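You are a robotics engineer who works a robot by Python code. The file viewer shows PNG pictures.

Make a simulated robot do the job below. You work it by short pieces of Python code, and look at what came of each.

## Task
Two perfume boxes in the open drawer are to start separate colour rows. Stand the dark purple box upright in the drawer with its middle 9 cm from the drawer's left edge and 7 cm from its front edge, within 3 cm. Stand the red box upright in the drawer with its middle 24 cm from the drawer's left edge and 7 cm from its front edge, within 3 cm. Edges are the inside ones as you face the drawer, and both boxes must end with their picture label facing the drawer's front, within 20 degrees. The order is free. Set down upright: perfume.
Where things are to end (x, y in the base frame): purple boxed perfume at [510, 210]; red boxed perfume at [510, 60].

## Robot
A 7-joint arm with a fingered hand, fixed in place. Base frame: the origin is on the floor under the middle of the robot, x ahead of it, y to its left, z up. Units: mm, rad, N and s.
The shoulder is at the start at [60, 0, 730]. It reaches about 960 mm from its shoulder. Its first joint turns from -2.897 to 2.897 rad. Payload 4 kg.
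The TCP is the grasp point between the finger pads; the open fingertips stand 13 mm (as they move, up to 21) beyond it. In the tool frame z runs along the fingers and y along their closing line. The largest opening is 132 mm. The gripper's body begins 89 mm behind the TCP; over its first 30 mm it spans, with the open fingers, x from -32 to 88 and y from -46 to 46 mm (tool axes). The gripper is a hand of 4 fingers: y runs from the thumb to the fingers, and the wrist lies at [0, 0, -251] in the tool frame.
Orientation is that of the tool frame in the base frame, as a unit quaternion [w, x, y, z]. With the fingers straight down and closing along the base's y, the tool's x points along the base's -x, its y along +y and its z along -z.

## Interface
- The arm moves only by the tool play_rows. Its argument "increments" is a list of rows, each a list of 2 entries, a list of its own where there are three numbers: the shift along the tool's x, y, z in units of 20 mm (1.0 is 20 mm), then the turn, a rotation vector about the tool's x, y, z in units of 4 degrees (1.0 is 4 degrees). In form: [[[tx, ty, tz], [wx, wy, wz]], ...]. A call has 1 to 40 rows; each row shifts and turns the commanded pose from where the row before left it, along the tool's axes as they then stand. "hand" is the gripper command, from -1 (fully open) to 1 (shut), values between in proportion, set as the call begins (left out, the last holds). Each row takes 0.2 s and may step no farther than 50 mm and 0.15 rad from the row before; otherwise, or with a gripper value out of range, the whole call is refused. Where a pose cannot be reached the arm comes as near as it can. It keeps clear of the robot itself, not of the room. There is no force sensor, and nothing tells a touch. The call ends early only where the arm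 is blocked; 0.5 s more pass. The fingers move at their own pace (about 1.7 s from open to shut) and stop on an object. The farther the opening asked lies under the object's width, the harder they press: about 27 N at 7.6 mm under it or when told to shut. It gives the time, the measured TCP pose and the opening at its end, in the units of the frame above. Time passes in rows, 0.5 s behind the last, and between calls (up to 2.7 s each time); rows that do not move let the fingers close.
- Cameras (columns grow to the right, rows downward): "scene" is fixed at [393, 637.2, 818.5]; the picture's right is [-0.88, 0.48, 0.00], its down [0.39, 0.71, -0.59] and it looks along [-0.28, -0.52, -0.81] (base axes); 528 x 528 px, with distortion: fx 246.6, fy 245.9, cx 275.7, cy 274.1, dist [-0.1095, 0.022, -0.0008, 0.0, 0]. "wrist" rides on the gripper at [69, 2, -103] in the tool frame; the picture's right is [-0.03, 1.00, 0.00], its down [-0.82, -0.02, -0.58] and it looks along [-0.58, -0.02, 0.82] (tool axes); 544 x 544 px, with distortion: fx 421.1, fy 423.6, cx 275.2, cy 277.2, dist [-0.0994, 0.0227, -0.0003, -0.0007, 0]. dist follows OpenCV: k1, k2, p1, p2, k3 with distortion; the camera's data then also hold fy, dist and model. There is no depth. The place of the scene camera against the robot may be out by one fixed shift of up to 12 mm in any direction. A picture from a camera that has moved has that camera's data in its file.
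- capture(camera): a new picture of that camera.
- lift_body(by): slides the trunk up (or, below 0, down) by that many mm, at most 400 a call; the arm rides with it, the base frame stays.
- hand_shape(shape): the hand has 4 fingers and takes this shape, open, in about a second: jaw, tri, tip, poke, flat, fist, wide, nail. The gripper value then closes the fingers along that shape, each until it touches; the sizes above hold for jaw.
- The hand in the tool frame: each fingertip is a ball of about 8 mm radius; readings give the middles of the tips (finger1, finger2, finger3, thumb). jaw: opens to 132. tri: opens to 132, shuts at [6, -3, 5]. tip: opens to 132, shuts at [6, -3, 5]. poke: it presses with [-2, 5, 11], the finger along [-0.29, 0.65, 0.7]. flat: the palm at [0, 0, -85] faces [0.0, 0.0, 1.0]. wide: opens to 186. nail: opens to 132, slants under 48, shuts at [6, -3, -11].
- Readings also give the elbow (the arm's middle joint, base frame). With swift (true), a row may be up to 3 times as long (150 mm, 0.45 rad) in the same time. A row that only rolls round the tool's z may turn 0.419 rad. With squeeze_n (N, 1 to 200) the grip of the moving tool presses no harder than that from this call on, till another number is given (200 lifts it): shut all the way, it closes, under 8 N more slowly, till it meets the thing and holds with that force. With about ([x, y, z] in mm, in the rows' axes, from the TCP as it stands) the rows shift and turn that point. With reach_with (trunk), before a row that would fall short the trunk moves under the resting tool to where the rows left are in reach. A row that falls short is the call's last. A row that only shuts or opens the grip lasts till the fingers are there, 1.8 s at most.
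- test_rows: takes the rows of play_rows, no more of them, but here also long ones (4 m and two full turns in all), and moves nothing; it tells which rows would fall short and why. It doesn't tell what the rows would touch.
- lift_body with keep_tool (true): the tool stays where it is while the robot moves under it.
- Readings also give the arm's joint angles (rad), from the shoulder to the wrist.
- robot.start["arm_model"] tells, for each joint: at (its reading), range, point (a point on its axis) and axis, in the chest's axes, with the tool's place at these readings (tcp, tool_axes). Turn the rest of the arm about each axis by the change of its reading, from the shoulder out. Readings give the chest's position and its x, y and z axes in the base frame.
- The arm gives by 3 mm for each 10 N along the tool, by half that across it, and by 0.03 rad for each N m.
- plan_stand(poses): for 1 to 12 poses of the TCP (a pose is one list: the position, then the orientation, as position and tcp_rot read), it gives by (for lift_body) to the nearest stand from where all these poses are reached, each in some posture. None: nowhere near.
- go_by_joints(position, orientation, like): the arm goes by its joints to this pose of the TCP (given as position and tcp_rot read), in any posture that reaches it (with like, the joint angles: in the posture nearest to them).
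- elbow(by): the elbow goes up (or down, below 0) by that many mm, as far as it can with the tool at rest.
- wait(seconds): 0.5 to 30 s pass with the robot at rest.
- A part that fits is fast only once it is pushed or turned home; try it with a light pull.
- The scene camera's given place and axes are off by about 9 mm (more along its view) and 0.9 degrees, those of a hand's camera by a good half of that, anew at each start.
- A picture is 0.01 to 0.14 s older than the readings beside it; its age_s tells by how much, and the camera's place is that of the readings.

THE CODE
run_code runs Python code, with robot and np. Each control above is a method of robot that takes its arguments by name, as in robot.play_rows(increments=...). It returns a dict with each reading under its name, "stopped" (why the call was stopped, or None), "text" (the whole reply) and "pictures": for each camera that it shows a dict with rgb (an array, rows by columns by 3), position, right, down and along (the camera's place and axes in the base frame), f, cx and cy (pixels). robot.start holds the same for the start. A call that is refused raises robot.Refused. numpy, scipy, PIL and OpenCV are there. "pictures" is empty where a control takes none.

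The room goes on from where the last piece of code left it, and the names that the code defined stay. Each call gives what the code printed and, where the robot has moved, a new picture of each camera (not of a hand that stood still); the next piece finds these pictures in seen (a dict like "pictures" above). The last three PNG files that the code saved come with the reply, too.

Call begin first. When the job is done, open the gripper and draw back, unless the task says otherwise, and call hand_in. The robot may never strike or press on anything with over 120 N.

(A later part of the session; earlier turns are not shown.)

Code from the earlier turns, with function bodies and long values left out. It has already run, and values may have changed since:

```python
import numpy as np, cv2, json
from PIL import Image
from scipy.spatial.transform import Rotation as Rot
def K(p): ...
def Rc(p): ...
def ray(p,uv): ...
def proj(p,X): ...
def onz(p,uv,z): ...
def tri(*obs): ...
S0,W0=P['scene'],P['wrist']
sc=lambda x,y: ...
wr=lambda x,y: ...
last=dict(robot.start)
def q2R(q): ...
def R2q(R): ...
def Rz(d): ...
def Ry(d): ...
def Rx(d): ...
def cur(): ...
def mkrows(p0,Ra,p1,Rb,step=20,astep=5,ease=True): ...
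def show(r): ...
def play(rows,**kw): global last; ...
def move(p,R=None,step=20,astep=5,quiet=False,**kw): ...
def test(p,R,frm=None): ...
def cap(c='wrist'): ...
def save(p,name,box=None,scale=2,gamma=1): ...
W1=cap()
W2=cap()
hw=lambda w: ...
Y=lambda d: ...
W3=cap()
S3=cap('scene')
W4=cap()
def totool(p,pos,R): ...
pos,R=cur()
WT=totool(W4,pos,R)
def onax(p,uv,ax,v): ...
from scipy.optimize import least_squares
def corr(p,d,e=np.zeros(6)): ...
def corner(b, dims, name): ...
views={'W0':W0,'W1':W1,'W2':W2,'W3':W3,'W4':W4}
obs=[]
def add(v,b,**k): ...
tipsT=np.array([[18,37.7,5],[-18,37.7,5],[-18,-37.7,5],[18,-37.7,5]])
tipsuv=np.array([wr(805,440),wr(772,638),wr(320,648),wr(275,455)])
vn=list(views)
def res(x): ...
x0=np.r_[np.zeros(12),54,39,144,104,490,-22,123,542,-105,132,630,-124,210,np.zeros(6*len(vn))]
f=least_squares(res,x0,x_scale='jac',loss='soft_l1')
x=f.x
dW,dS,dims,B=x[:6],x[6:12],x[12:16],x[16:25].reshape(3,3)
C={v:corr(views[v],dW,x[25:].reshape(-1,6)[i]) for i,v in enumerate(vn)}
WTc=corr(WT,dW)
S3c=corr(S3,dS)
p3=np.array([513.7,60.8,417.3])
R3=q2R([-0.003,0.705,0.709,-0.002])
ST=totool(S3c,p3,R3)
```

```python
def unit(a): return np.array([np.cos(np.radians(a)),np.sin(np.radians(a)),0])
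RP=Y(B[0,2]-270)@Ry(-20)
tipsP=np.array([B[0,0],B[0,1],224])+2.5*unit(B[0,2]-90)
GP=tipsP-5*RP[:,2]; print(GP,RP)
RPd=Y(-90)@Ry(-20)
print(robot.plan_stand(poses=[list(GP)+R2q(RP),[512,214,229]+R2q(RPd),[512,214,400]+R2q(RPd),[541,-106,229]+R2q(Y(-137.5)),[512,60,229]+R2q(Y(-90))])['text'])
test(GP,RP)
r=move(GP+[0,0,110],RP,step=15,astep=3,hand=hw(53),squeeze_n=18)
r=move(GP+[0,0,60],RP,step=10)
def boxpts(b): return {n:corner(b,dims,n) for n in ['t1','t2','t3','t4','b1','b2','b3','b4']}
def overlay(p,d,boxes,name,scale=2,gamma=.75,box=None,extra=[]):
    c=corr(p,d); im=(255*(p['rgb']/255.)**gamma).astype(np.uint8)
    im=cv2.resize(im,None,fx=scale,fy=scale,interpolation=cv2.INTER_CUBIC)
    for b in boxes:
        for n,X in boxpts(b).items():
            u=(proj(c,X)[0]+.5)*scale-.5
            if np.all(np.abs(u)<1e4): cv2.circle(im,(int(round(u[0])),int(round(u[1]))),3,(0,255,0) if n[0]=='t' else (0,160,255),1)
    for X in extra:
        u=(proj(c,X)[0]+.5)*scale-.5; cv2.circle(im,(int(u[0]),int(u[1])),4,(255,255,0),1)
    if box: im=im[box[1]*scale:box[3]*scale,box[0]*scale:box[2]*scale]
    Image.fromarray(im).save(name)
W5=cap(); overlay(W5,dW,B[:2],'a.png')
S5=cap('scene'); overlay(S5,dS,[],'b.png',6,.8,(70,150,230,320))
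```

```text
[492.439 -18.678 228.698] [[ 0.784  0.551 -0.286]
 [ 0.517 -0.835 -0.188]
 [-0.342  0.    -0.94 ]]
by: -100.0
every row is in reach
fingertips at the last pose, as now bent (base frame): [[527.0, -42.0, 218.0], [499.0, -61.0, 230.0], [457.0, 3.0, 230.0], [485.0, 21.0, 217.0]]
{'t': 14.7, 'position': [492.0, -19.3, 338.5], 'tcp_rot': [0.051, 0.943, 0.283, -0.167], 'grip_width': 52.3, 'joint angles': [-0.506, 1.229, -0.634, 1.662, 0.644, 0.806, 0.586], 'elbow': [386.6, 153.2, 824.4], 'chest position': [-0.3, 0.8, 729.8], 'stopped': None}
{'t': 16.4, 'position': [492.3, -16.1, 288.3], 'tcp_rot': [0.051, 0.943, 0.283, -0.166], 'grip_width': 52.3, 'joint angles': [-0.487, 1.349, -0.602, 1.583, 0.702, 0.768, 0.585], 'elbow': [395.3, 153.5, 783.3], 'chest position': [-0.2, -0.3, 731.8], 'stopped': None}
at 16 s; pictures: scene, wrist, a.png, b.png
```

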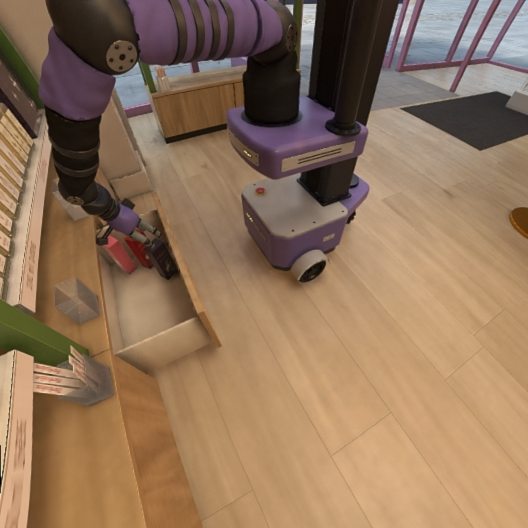

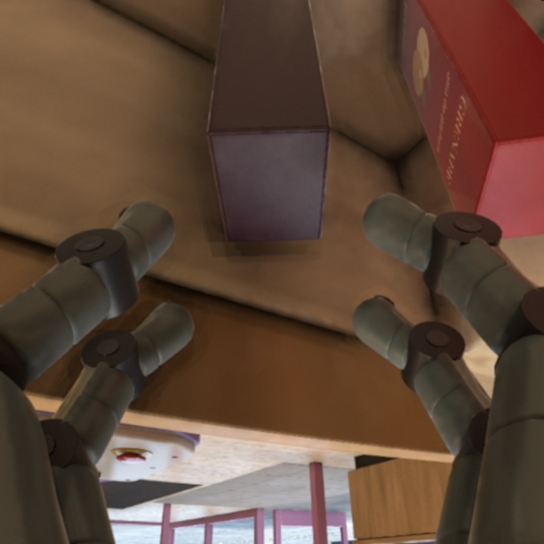

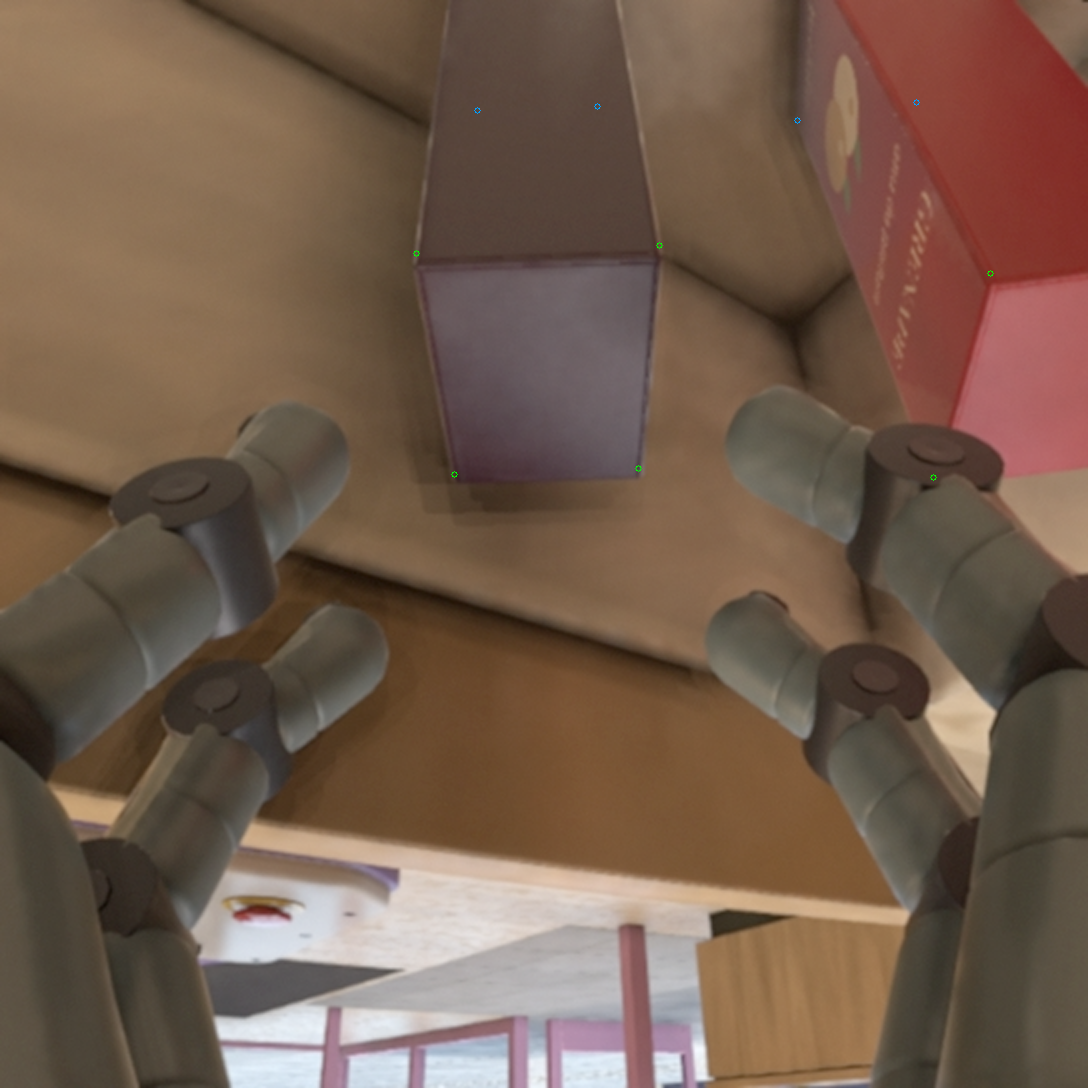

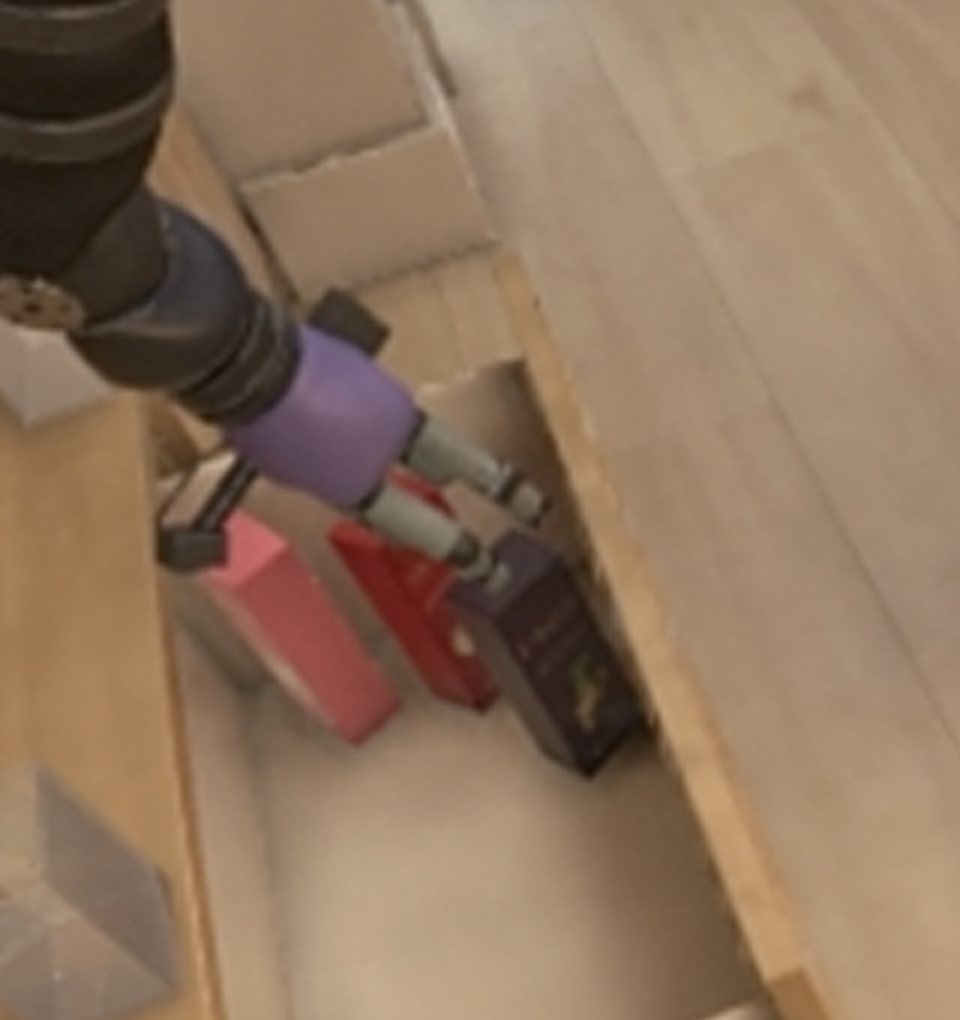

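```python
last=robot.lift_body(by=-110,keep_tool=True); show(last)
r=move(GP+[0,0,45],RP,step=8)
r=move(GP+[0,0,22],RP,step=6)
W6=cap(); overlay(W6,dW,B[:2],'a.png')
print(last['fingertips'])
```

```text
{'t': 18.6, 'position': [493.0, -19.0, 289.9], 'tcp_rot': [0.05, 0.944, 0.282, -0.166], 'grip_width': 52.3, 'joint angles': [-0.557, 1.112, -0.712, 1.724, 0.613, 0.881, 0.576], 'elbow': [366.8, 159.6, 758.0], 'chest position': [0.4, 1.1, 621.0], 'stopped': None}
{'t': 19.7, 'position': [492.7, -15.4, 272.0], 'tcp_rot': [0.051, 0.943, 0.282, -0.166], 'grip_width': 52.3, 'joint angles': [-0.546, 1.145, -0.689, 1.709, 0.627, 0.862, 0.578], 'elbow': [368.6, 162.3, 747.9], 'chest position': [0.4, 1.1, 621.1], 'stopped': None}
{'t': 21.1, 'position': [493.6, -19.9, 251.9], 'tcp_rot': [0.051, 0.943, 0.282, -0.166], 'grip_width': 52.3, 'joint angles': [-0.525, 1.185, -0.665, 1.693, 0.642, 0.831, 0.572], 'elbow': [377.5, 155.6, 731.9], 'chest position': [0.4, 1.1, 621.1], 'stopped': None}
[[18.0, 33.8, 4.8], [-17.9, 34.3, 5.4], [-18.4, -33.9, 5.6], [17.8, -35.8, 3.9]]
at 21 s; pictures: scene, wrist, a.png
```

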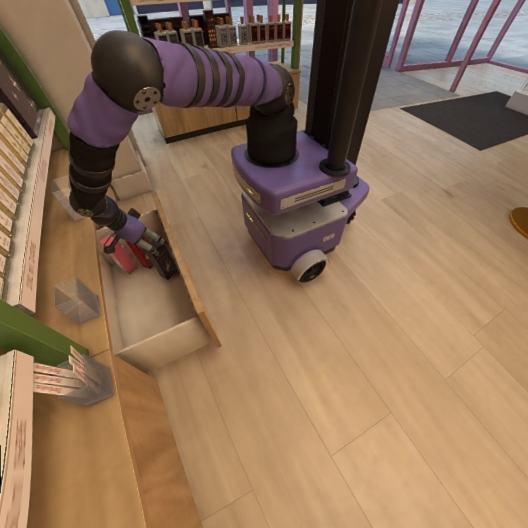

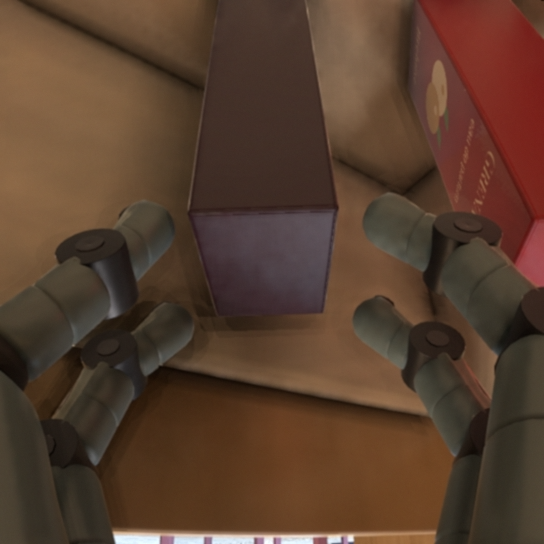

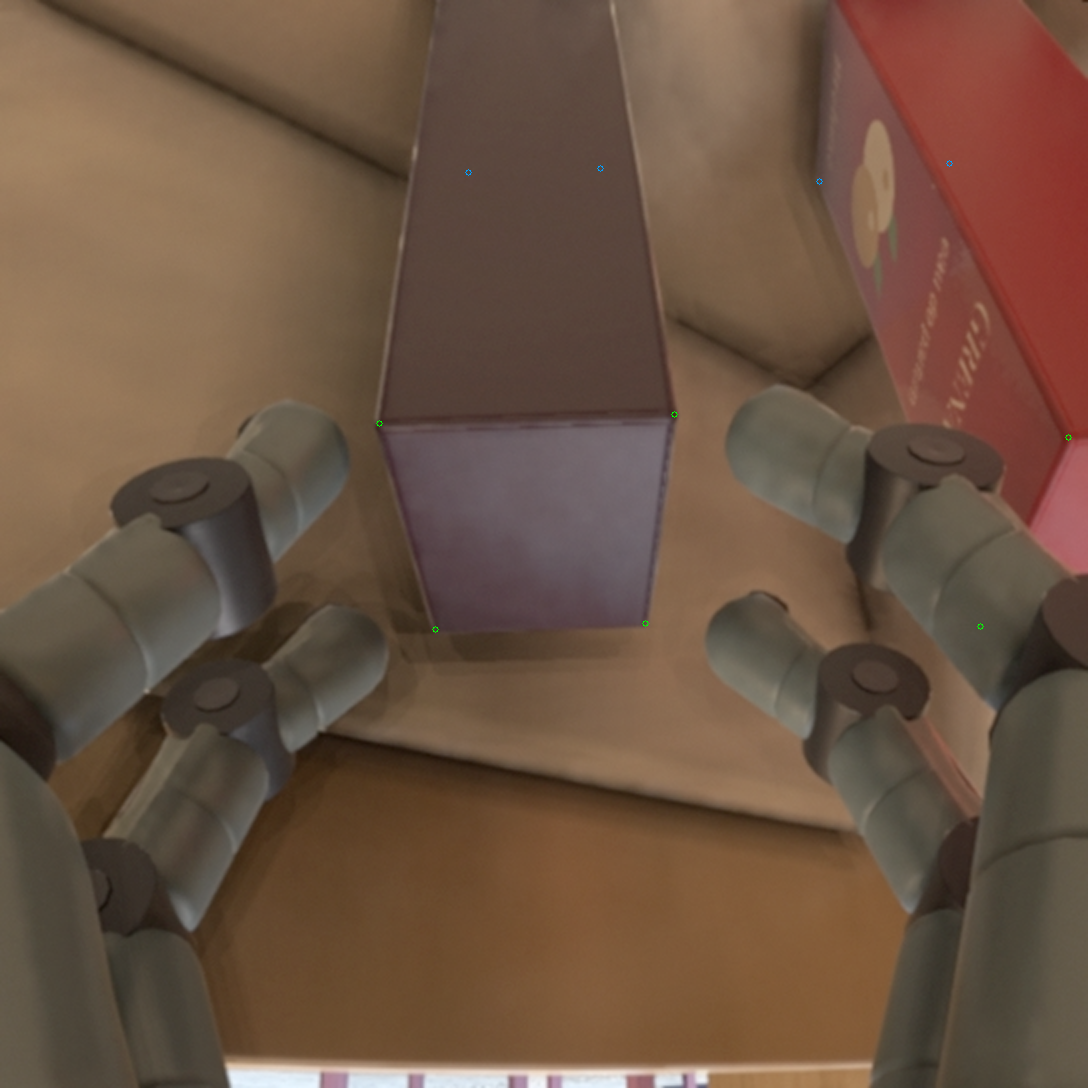

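```python
p,R=cur()
r=move(p+[-0.5,0.6,-23],R,step=5)
W7=cap(); overlay(W7,dW,B[:2],'a.png')
print(last['fingertips'])
```

```text
{'t': 22.6, 'position': [491.3, -19.0, 228.3], 'tcp_rot': [0.051, 0.943, 0.282, -0.166], 'grip_width': 52.3, 'joint angles': [-0.51, 1.232, -0.639, 1.667, 0.658, 0.803, 0.578], 'elbow': [384.7, 153.3, 715.2], 'chest position': [0.4, 1.1, 621.1], 'stopped': None}
[[18.0, 33.8, 4.8], [-17.9, 34.3, 5.4], [-18.4, -33.9, 5.6], [17.8, -35.8, 3.9]]
at 23 s; pictures: scene, wrist, a.png
```

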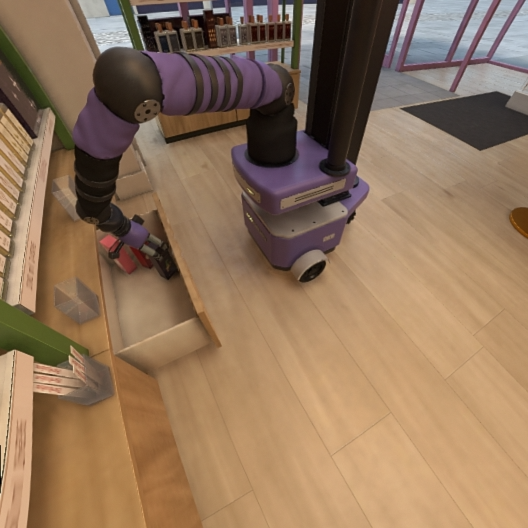

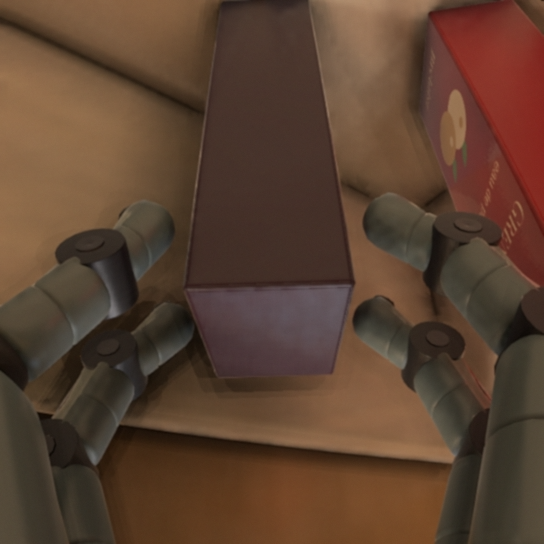

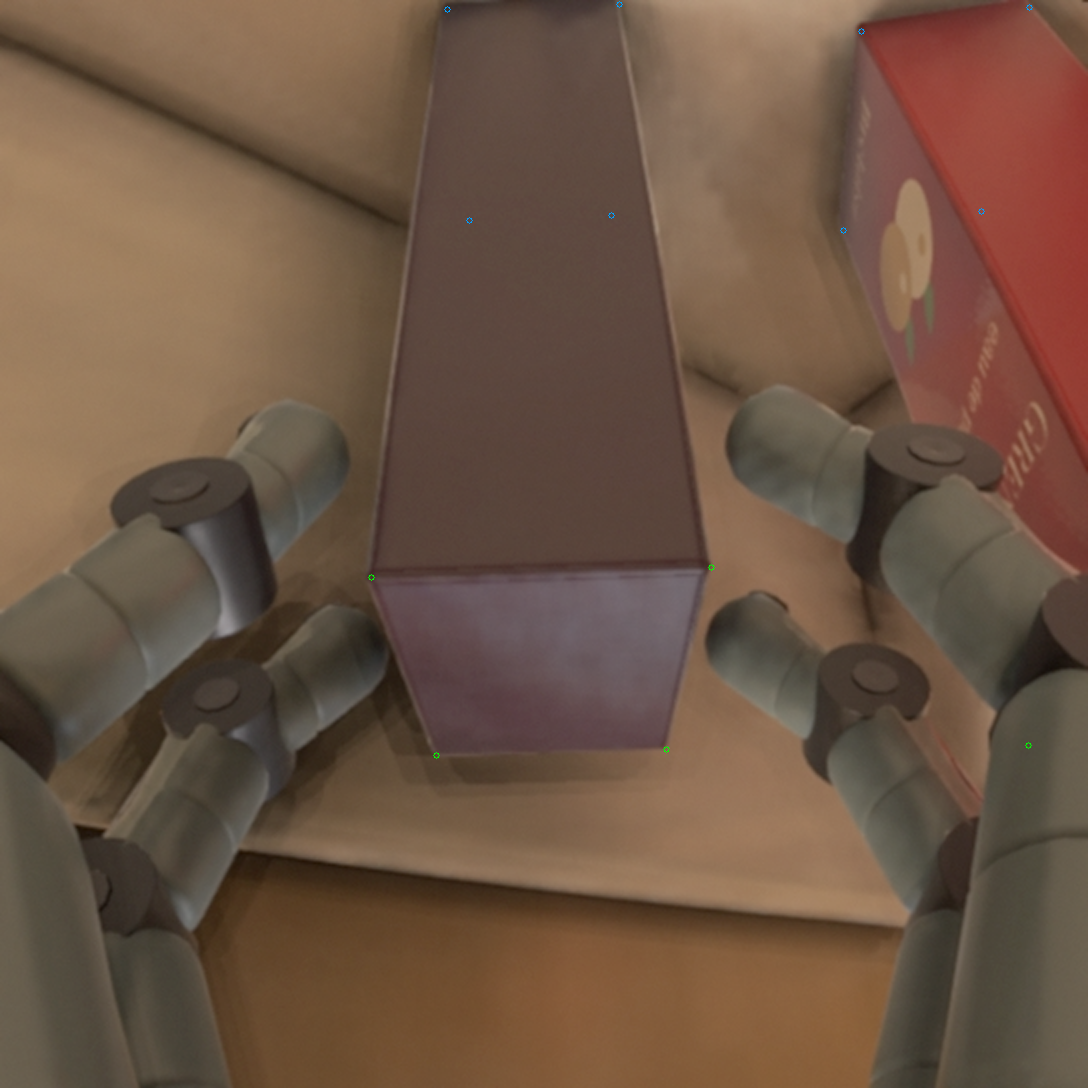

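```python
Z=[[[0,0,0],[0,0,0]]]
r=play(Z*3,hand=1,squeeze_n=18); show(r); print(r['fingertips'])
pG,RG=cur()
W8=cap(); overlay(W8,dW,B[:2],'a.png')
r=move(pG+[0,0,20],RG,step=5); print(r['fingertips'])
W9=cap(); overlay(W9,dW,[],'b.png')
```

```text
{'t': 24.2, 'position': [491.1, -19.1, 227.8], 'tcp_rot': [0.05, 0.944, 0.282, -0.165], 'grip_width': 35.3, 'joint angles': [-0.51, 1.232, -0.637, 1.669, 0.658, 0.801, 0.576], 'elbow': [383.5, 156.3, 715.6], 'chest position': [0.4, 1.1, 621.0], 'stopped': None}
[[17.1, 25.0, 4.5], [-18.3, 25.0, 4.6], [-18.0, -25.6, 5.7], [17.9, -24.8, 5.6]]
{'t': 25.5, 'position': [491.4, -19.5, 248.3], 'tcp_rot': [0.05, 0.944, 0.282, -0.165], 'grip_width': 35.3, 'joint angles': [-0.52, 1.189, -0.656, 1.689, 0.639, 0.824, 0.578], 'elbow': [380.0, 156.7, 730.1], 'chest position': [0.5, 1.1, 621.1], 'stopped': None}
[[17.1, 25.0, 4.5], [-18.3, 25.0, 4.6], [-18.0, -25.6, 5.7], [17.9, -24.8, 5.6]]
at 26 s; pictures: scene, wrist, a.png, b.png
```

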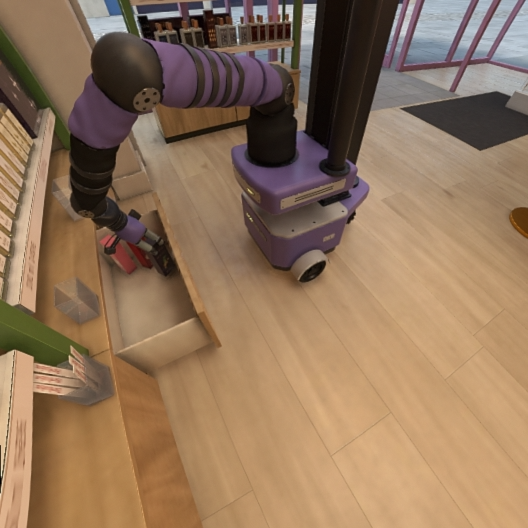

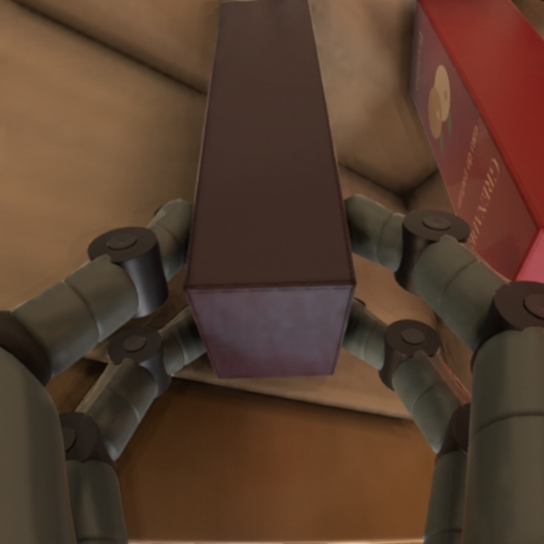

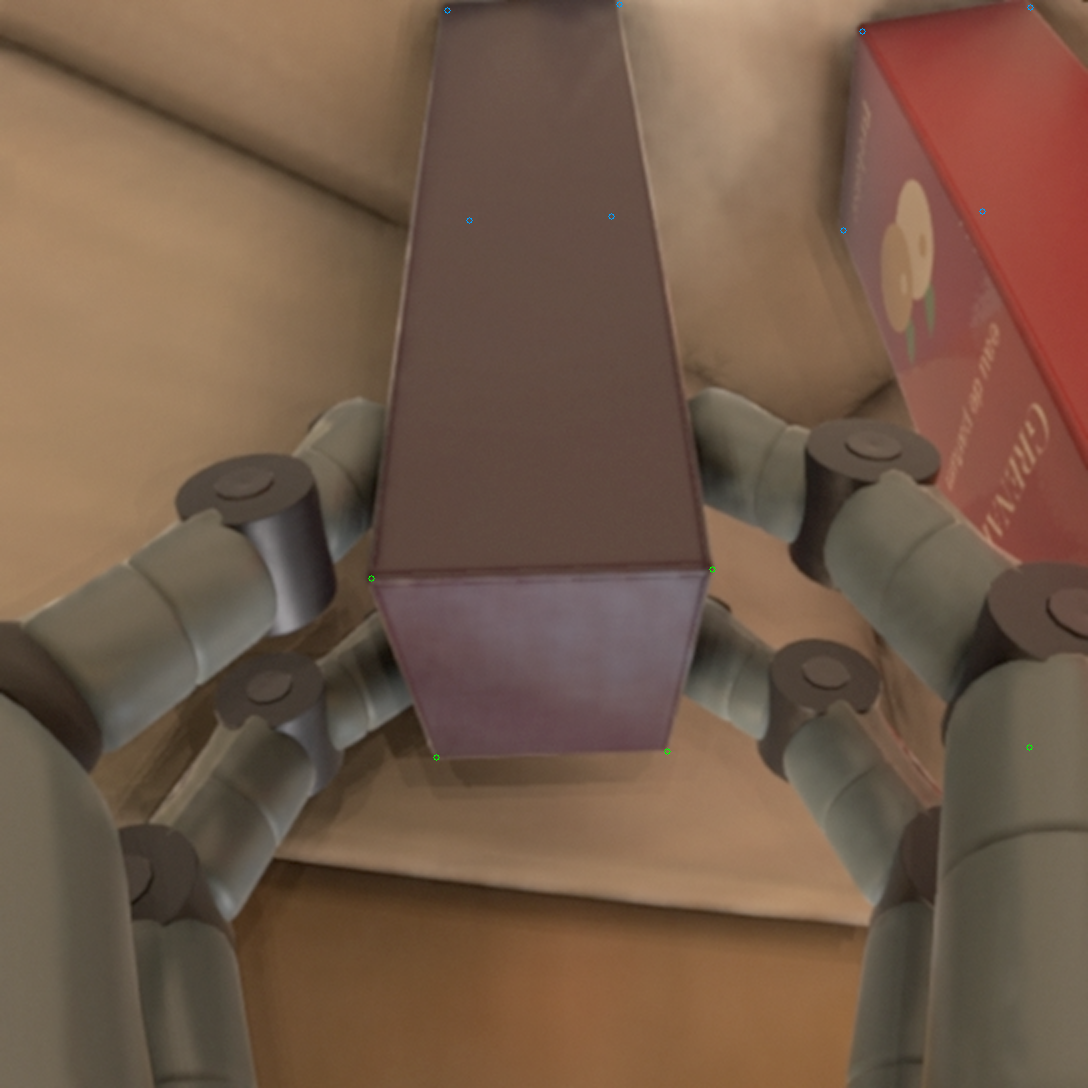

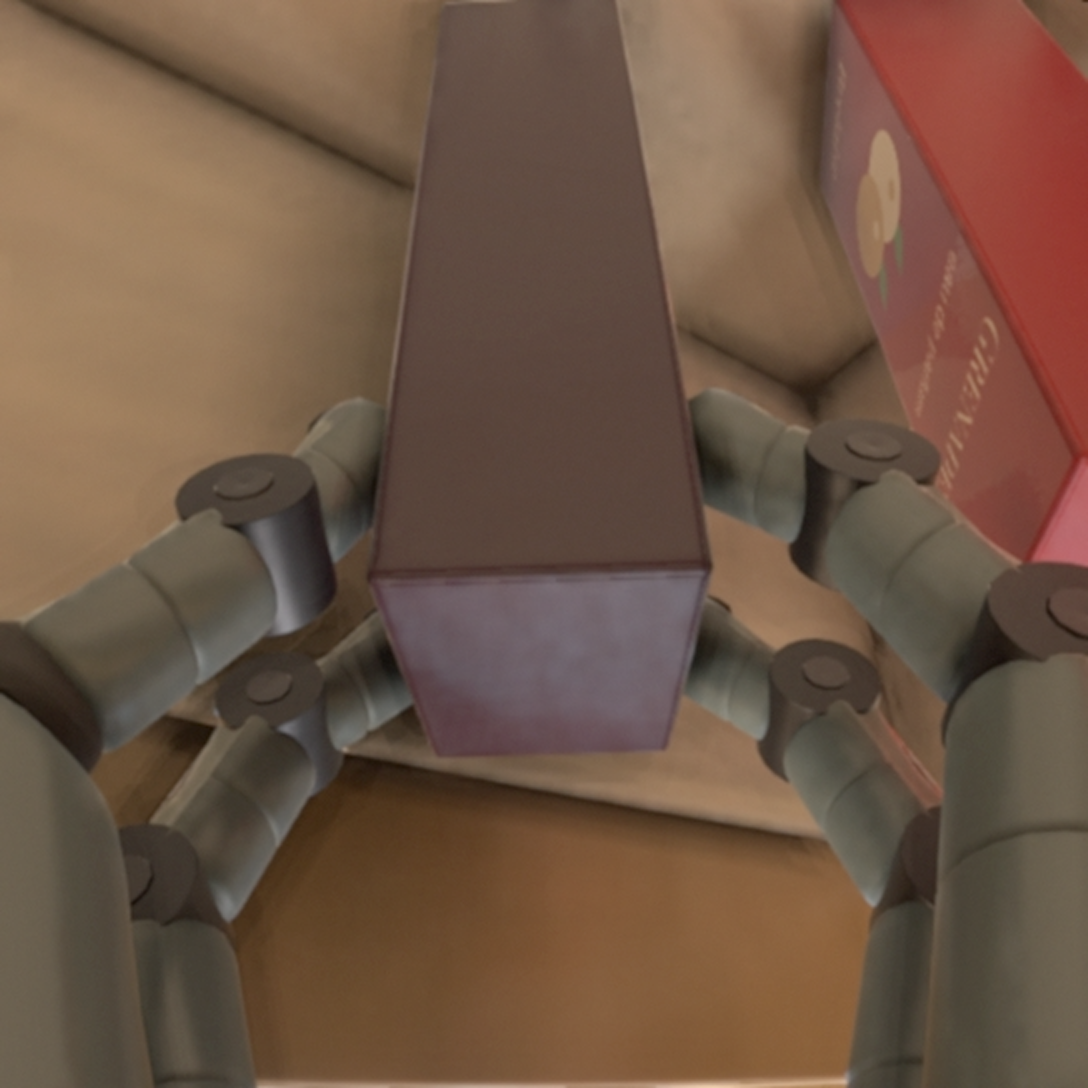

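```python
def dest(Bb,pG,RG,xy):
    d=180-Bb[2]; off=Rz(d)@(pG-np.array([Bb[0],Bb[1],0]))
    return np.array([xy[0],xy[1],0])+off, Rz(d)@RG
DP,RD=dest(B[0],pG,RG,(511,209)); print(DP)
mid=np.array([520,45,pG[2]+32])
p,R=cur()
rows=mkrows(p,R,mid,RG,12,3)+mkrows(mid,RG,DP+[8,0,32],RD,12,3.5)
print(len(rows)); print(robot.test_rows(increments=rows[:40])['text'])
test(DP,RD)
```

```text
[510.615 211.86  227.8  ]
25
every row is in reach
fingertips at the last pose, as now bent (base frame): [[542.0, 227.0, 249.0], [542.0, 194.0, 262.0], [492.0, 193.0, 262.0], [492.0, 227.0, 249.0]]
every row is in reach
fingertips at the last pose, as now bent (base frame): [[534.0, 227.0, 217.0], [534.0, 194.0, 229.0], [484.0, 193.0, 229.0], [484.0, 227.0, 217.0]]
at 26 s; pictures: scene, wrist
```

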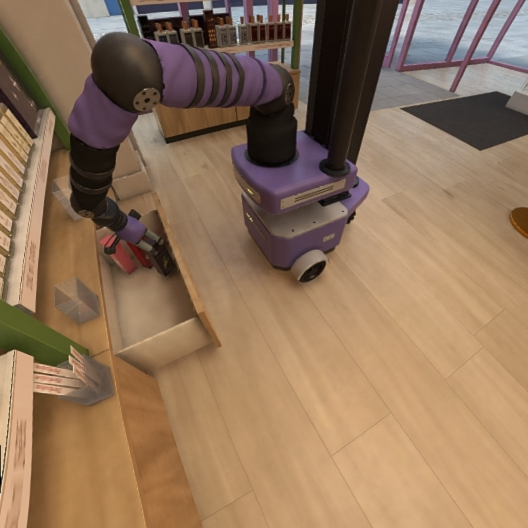

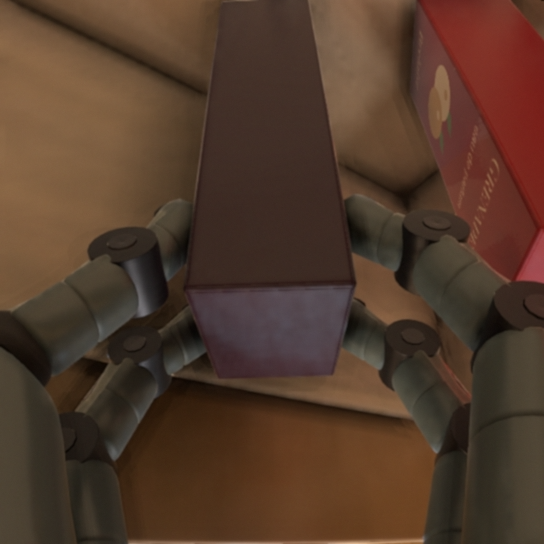

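```python
r=play(rows); show(r)
W10=cap(); overlay(W10,dW,[],'a.png')
S10=cap('scene'); overlay(S10,dS,[],'b.png',5,.8,(40,190,240,390))
```

```text
{'t': 30.9, 'position': [516.9, 212.1, 260.0], 'tcp_rot': [0.122, 0.695, 0.697, -0.124], 'grip_width': 35.2, 'joint angles': [-0.946, 1.176, -0.564, 1.525, 0.349, 0.766, 0.36], 'elbow': [283.6, 278.0, 731.4], 'chest position': [-0.1, 0.5, 618.3], 'stopped': None}
at 31 s; pictures: scene, wrist, a.png, b.png
```

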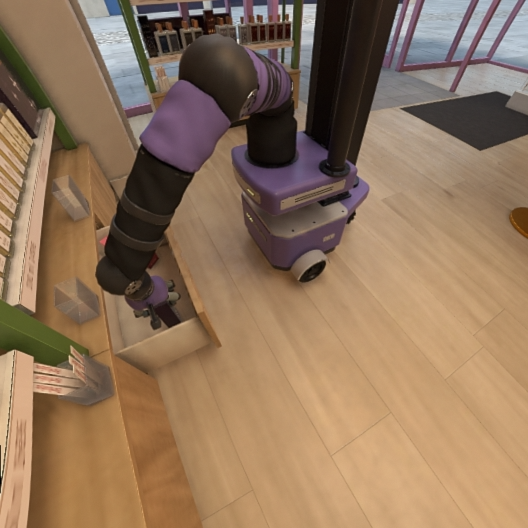

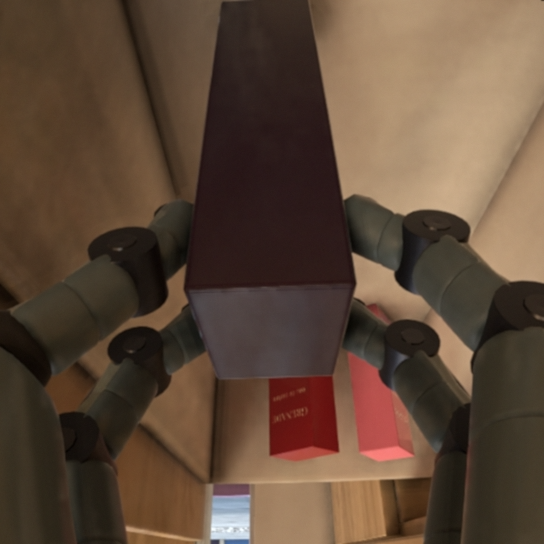

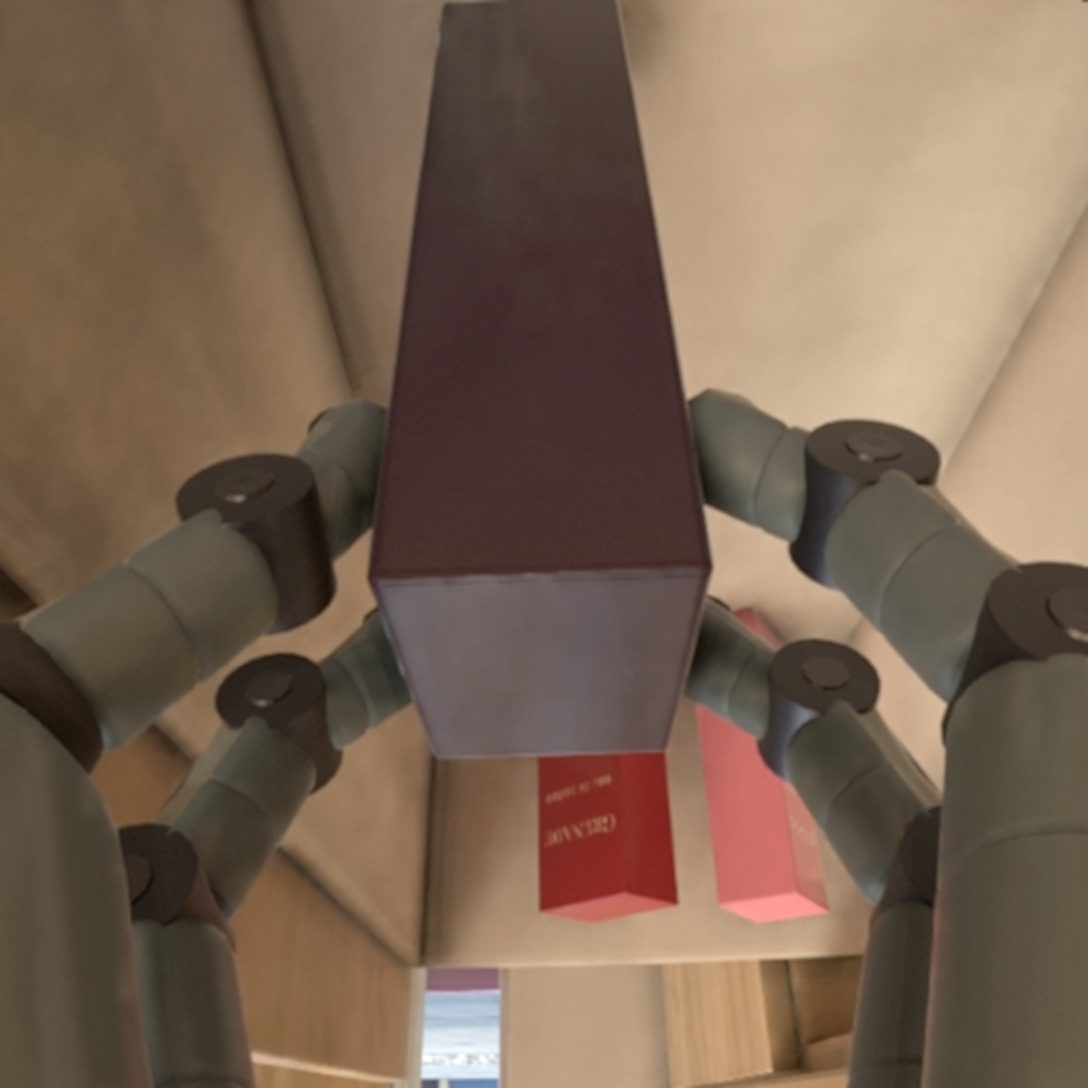

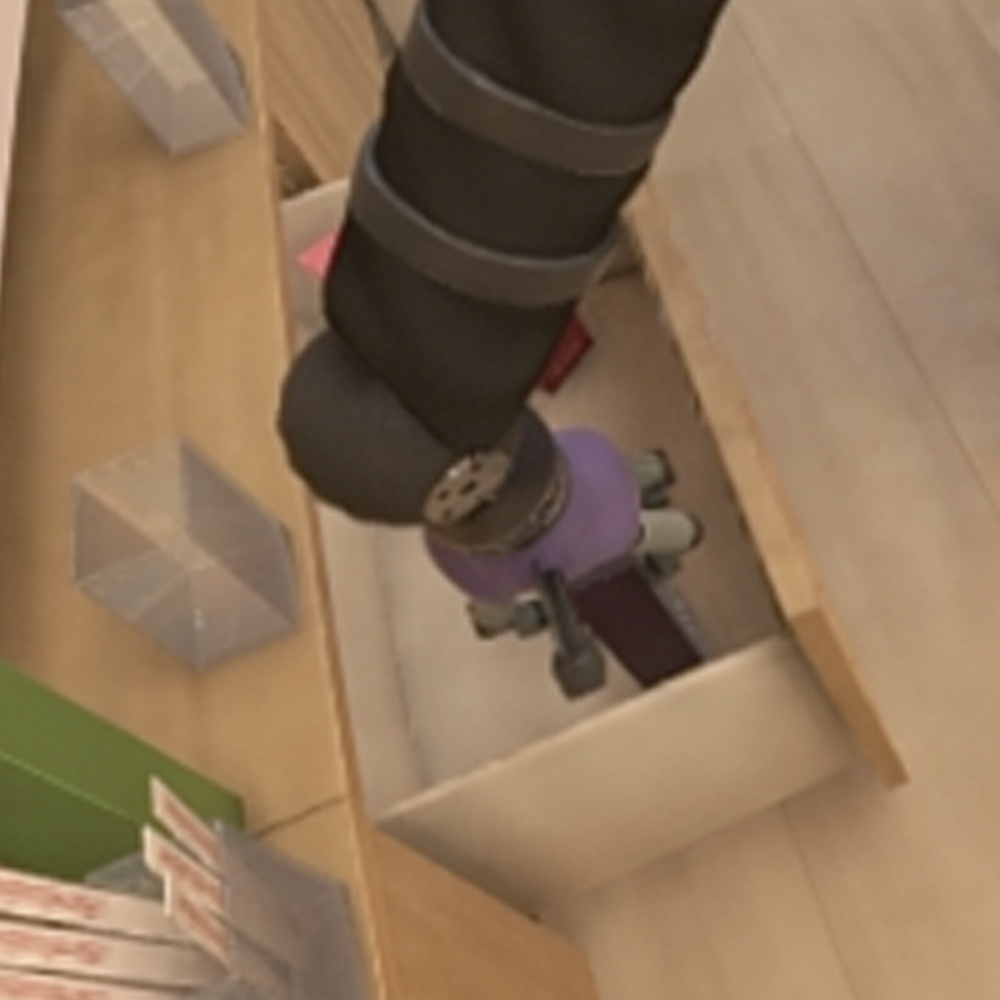

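```python
r=move(DP+[1.5,0,8],RD,step=6)
p,R=cur()
r=move([p[0],p[1],DP[2]-0.7],RD,step=2.5)
W11=cap(); overlay(W11,dW,[np.array([511,209,180.])],'a.png')
```

```text
{'t': 32.4, 'position': [511.6, 212.7, 236.0], 'tcp_rot': [0.122, 0.696, 0.698, -0.118], 'grip_width': 35.2, 'joint angles': [-0.939, 1.213, -0.541, 1.524, 0.363, 0.721, 0.367], 'elbow': [288.1, 275.6, 719.5], 'chest position': [-0.1, 0.5, 618.3], 'stopped': None}
{'t': 33.5, 'position': [512.0, 210.5, 228.2], 'tcp_rot': [0.123, 0.698, 0.695, -0.124], 'grip_width': 34.9, 'joint angles': [-0.934, 1.236, -0.539, 1.501, 0.365, 0.731, 0.379], 'elbow': [286.4, 278.2, 708.4], 'chest position': [-0.2, 0.5, 618.3], 'stopped': None}
at 34 s; pictures: scene, wrist, a.png
```

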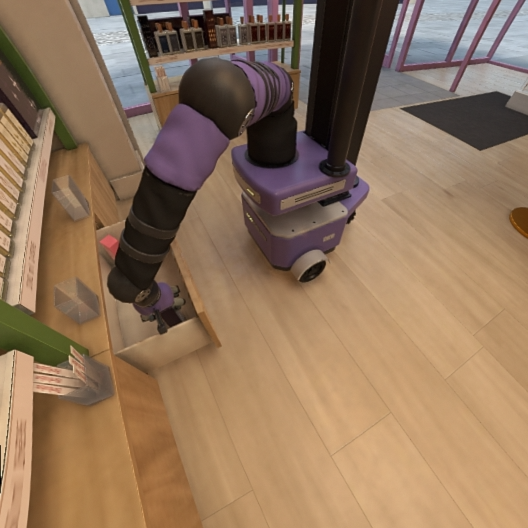

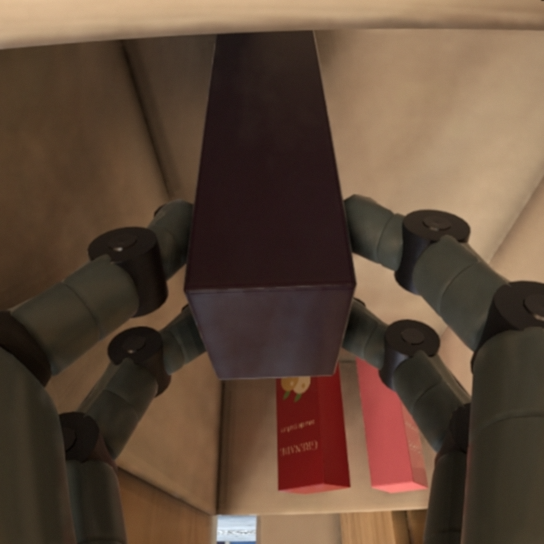

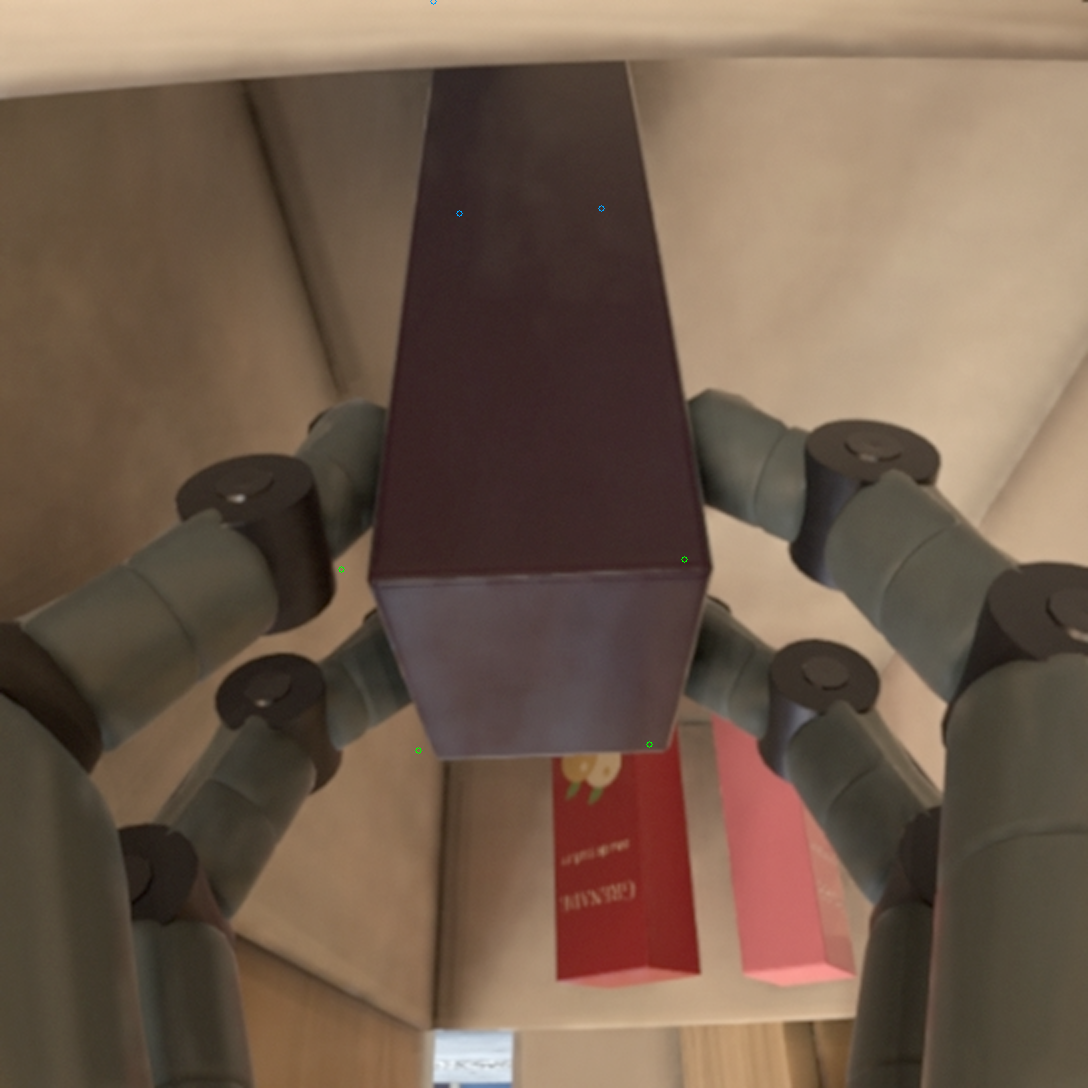

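```python
p,R=cur()
r=move(p+[0,0,-1],R,step=1)
r=play(Z*3,hand=hw(53)); show(r)
W12=cap(); overlay(W12,dW,[np.array([512,208,180.])],'a.png')
```

```text
{'t': 34.0, 'position': [511.9, 210.6, 227.9], 'tcp_rot': [0.123, 0.698, 0.695, -0.124], 'grip_width': 34.9, 'joint angles': [-0.934, 1.237, -0.539, 1.501, 0.365, 0.73, 0.379], 'elbow': [286.4, 278.2, 708.4], 'chest position': [-0.3, 0.4, 618.3], 'stopped': None}
{'t': 35.6, 'position': [513.3, 211.3, 226.7], 'tcp_rot': [0.123, 0.698, 0.695, -0.124], 'grip_width': 53.2, 'joint angles': [-0.934, 1.239, -0.539, 1.499, 0.365, 0.73, 0.379], 'elbow': [287.7, 277.7, 709.7], 'chest position': [-0.2, 0.5, 618.3], 'stopped': None}
at 36 s; pictures: scene, wrist, a.png
```

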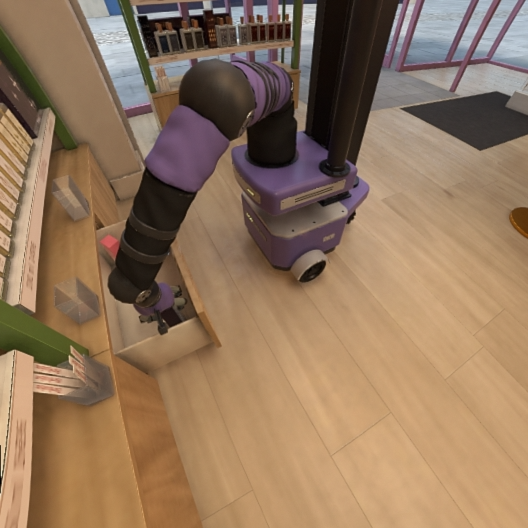

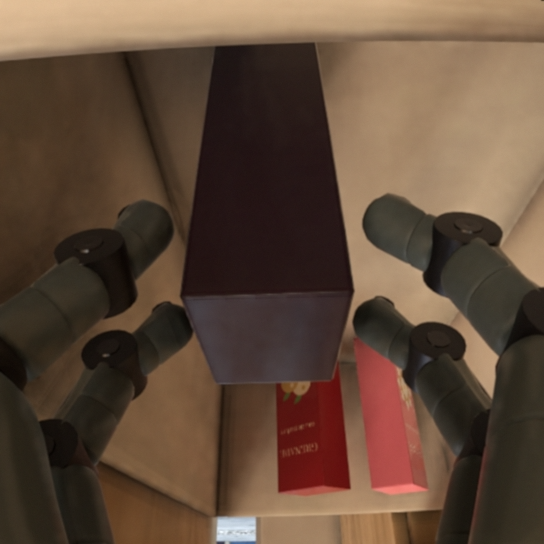

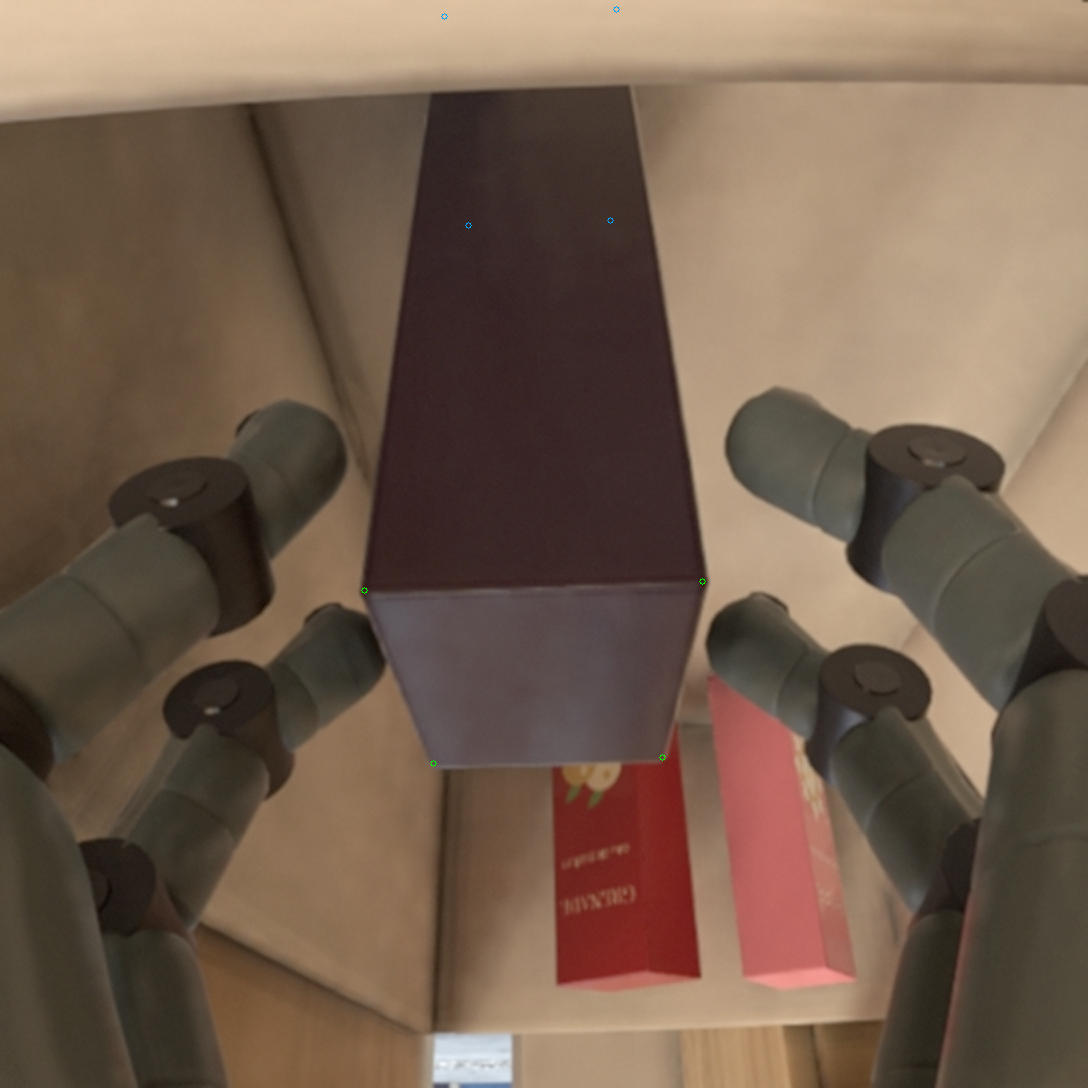

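```python
p,R=cur()
r=move(p+[0,0,45],R,step=7)
r=move([p[0]+5,p[1],365],R,step=15)
W13=cap(); overlay(W13,dW,[np.array([512,208,180.])],'a.png')
RR=Y(B[1,2]-270)
GR=np.array([B[1,0],B[1,1],227.])-1.0*unit(B[1,2]-90)
test(GR+[0,0,130],RR)
r=move(GR+[0,0,130],RR,step=20,astep=4)
test(GR,RR)
r=move(GR+[0,0,55],RR,step=12)
W14=cap(); overlay(W14,dW,B[1:],'b.png')
```

```text
{'t': 37.5, 'position': [511.8, 212.9, 271.6], 'tcp_rot': [0.122, 0.698, 0.695, -0.123], 'grip_width': 53.2, 'joint angles': [-0.963, 1.152, -0.581, 1.552, 0.363, 0.775, 0.354], 'elbow': [276.2, 275.2, 740.8], 'chest position': [-0.0, -0.9, 619.6], 'stopped': None}
{'t': 39.6, 'position': [518.0, 210.6, 365.0], 'tcp_rot': [0.122, 0.698, 0.695, -0.124], 'grip_width': 53.2, 'joint angles': [-0.99, 0.976, -0.644, 1.581, 0.284, 0.911, 0.344], 'elbow': [255.1, 258.9, 800.5], 'chest position': [-0.0, -1.0, 619.6], 'stopped': None}
every row is in reach
fingertips at the last pose, as now bent (base frame): [[577.0, -120.0, 352.0], [550.0, -144.0, 352.0], [505.0, -94.0, 352.0], [531.0, -68.0, 352.0]]
{'t': 43.3, 'position': [539.1, -106.5, 356.6], 'tcp_rot': [0.001, 0.932, 0.361, 0.001], 'grip_width': 53.2, 'joint angles': [-0.194, 0.836, -0.567, 1.813, 0.674, 0.691, 0.07], 'elbow': [353.6, 37.3, 844.4], 'chest position': [-0.0, -1.0, 619.8], 'stopped': None}
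every row is in reach
fingertips at the last pose, as now bent (base frame): [[578.0, -120.0, 223.0], [552.0, -144.0, 223.0], [506.0, -94.0, 223.0], [532.0, -68.0, 223.0]]
{'t': 45.2, 'position': [540.6, -107.0, 281.3], 'tcp_rot': [0.002, 0.932, 0.362, 0.001], 'grip_width': 53.2, 'joint angles': [-0.133, 0.986, -0.475, 1.777, 0.777, 0.572, -0.005], 'elbow': [383.7, 27.3, 797.5], 'chest position': [-0.7, 0.9, 621.6], 'stopped': None}
at 45 s; pictures: scene, wrist, a.png, b.png
```

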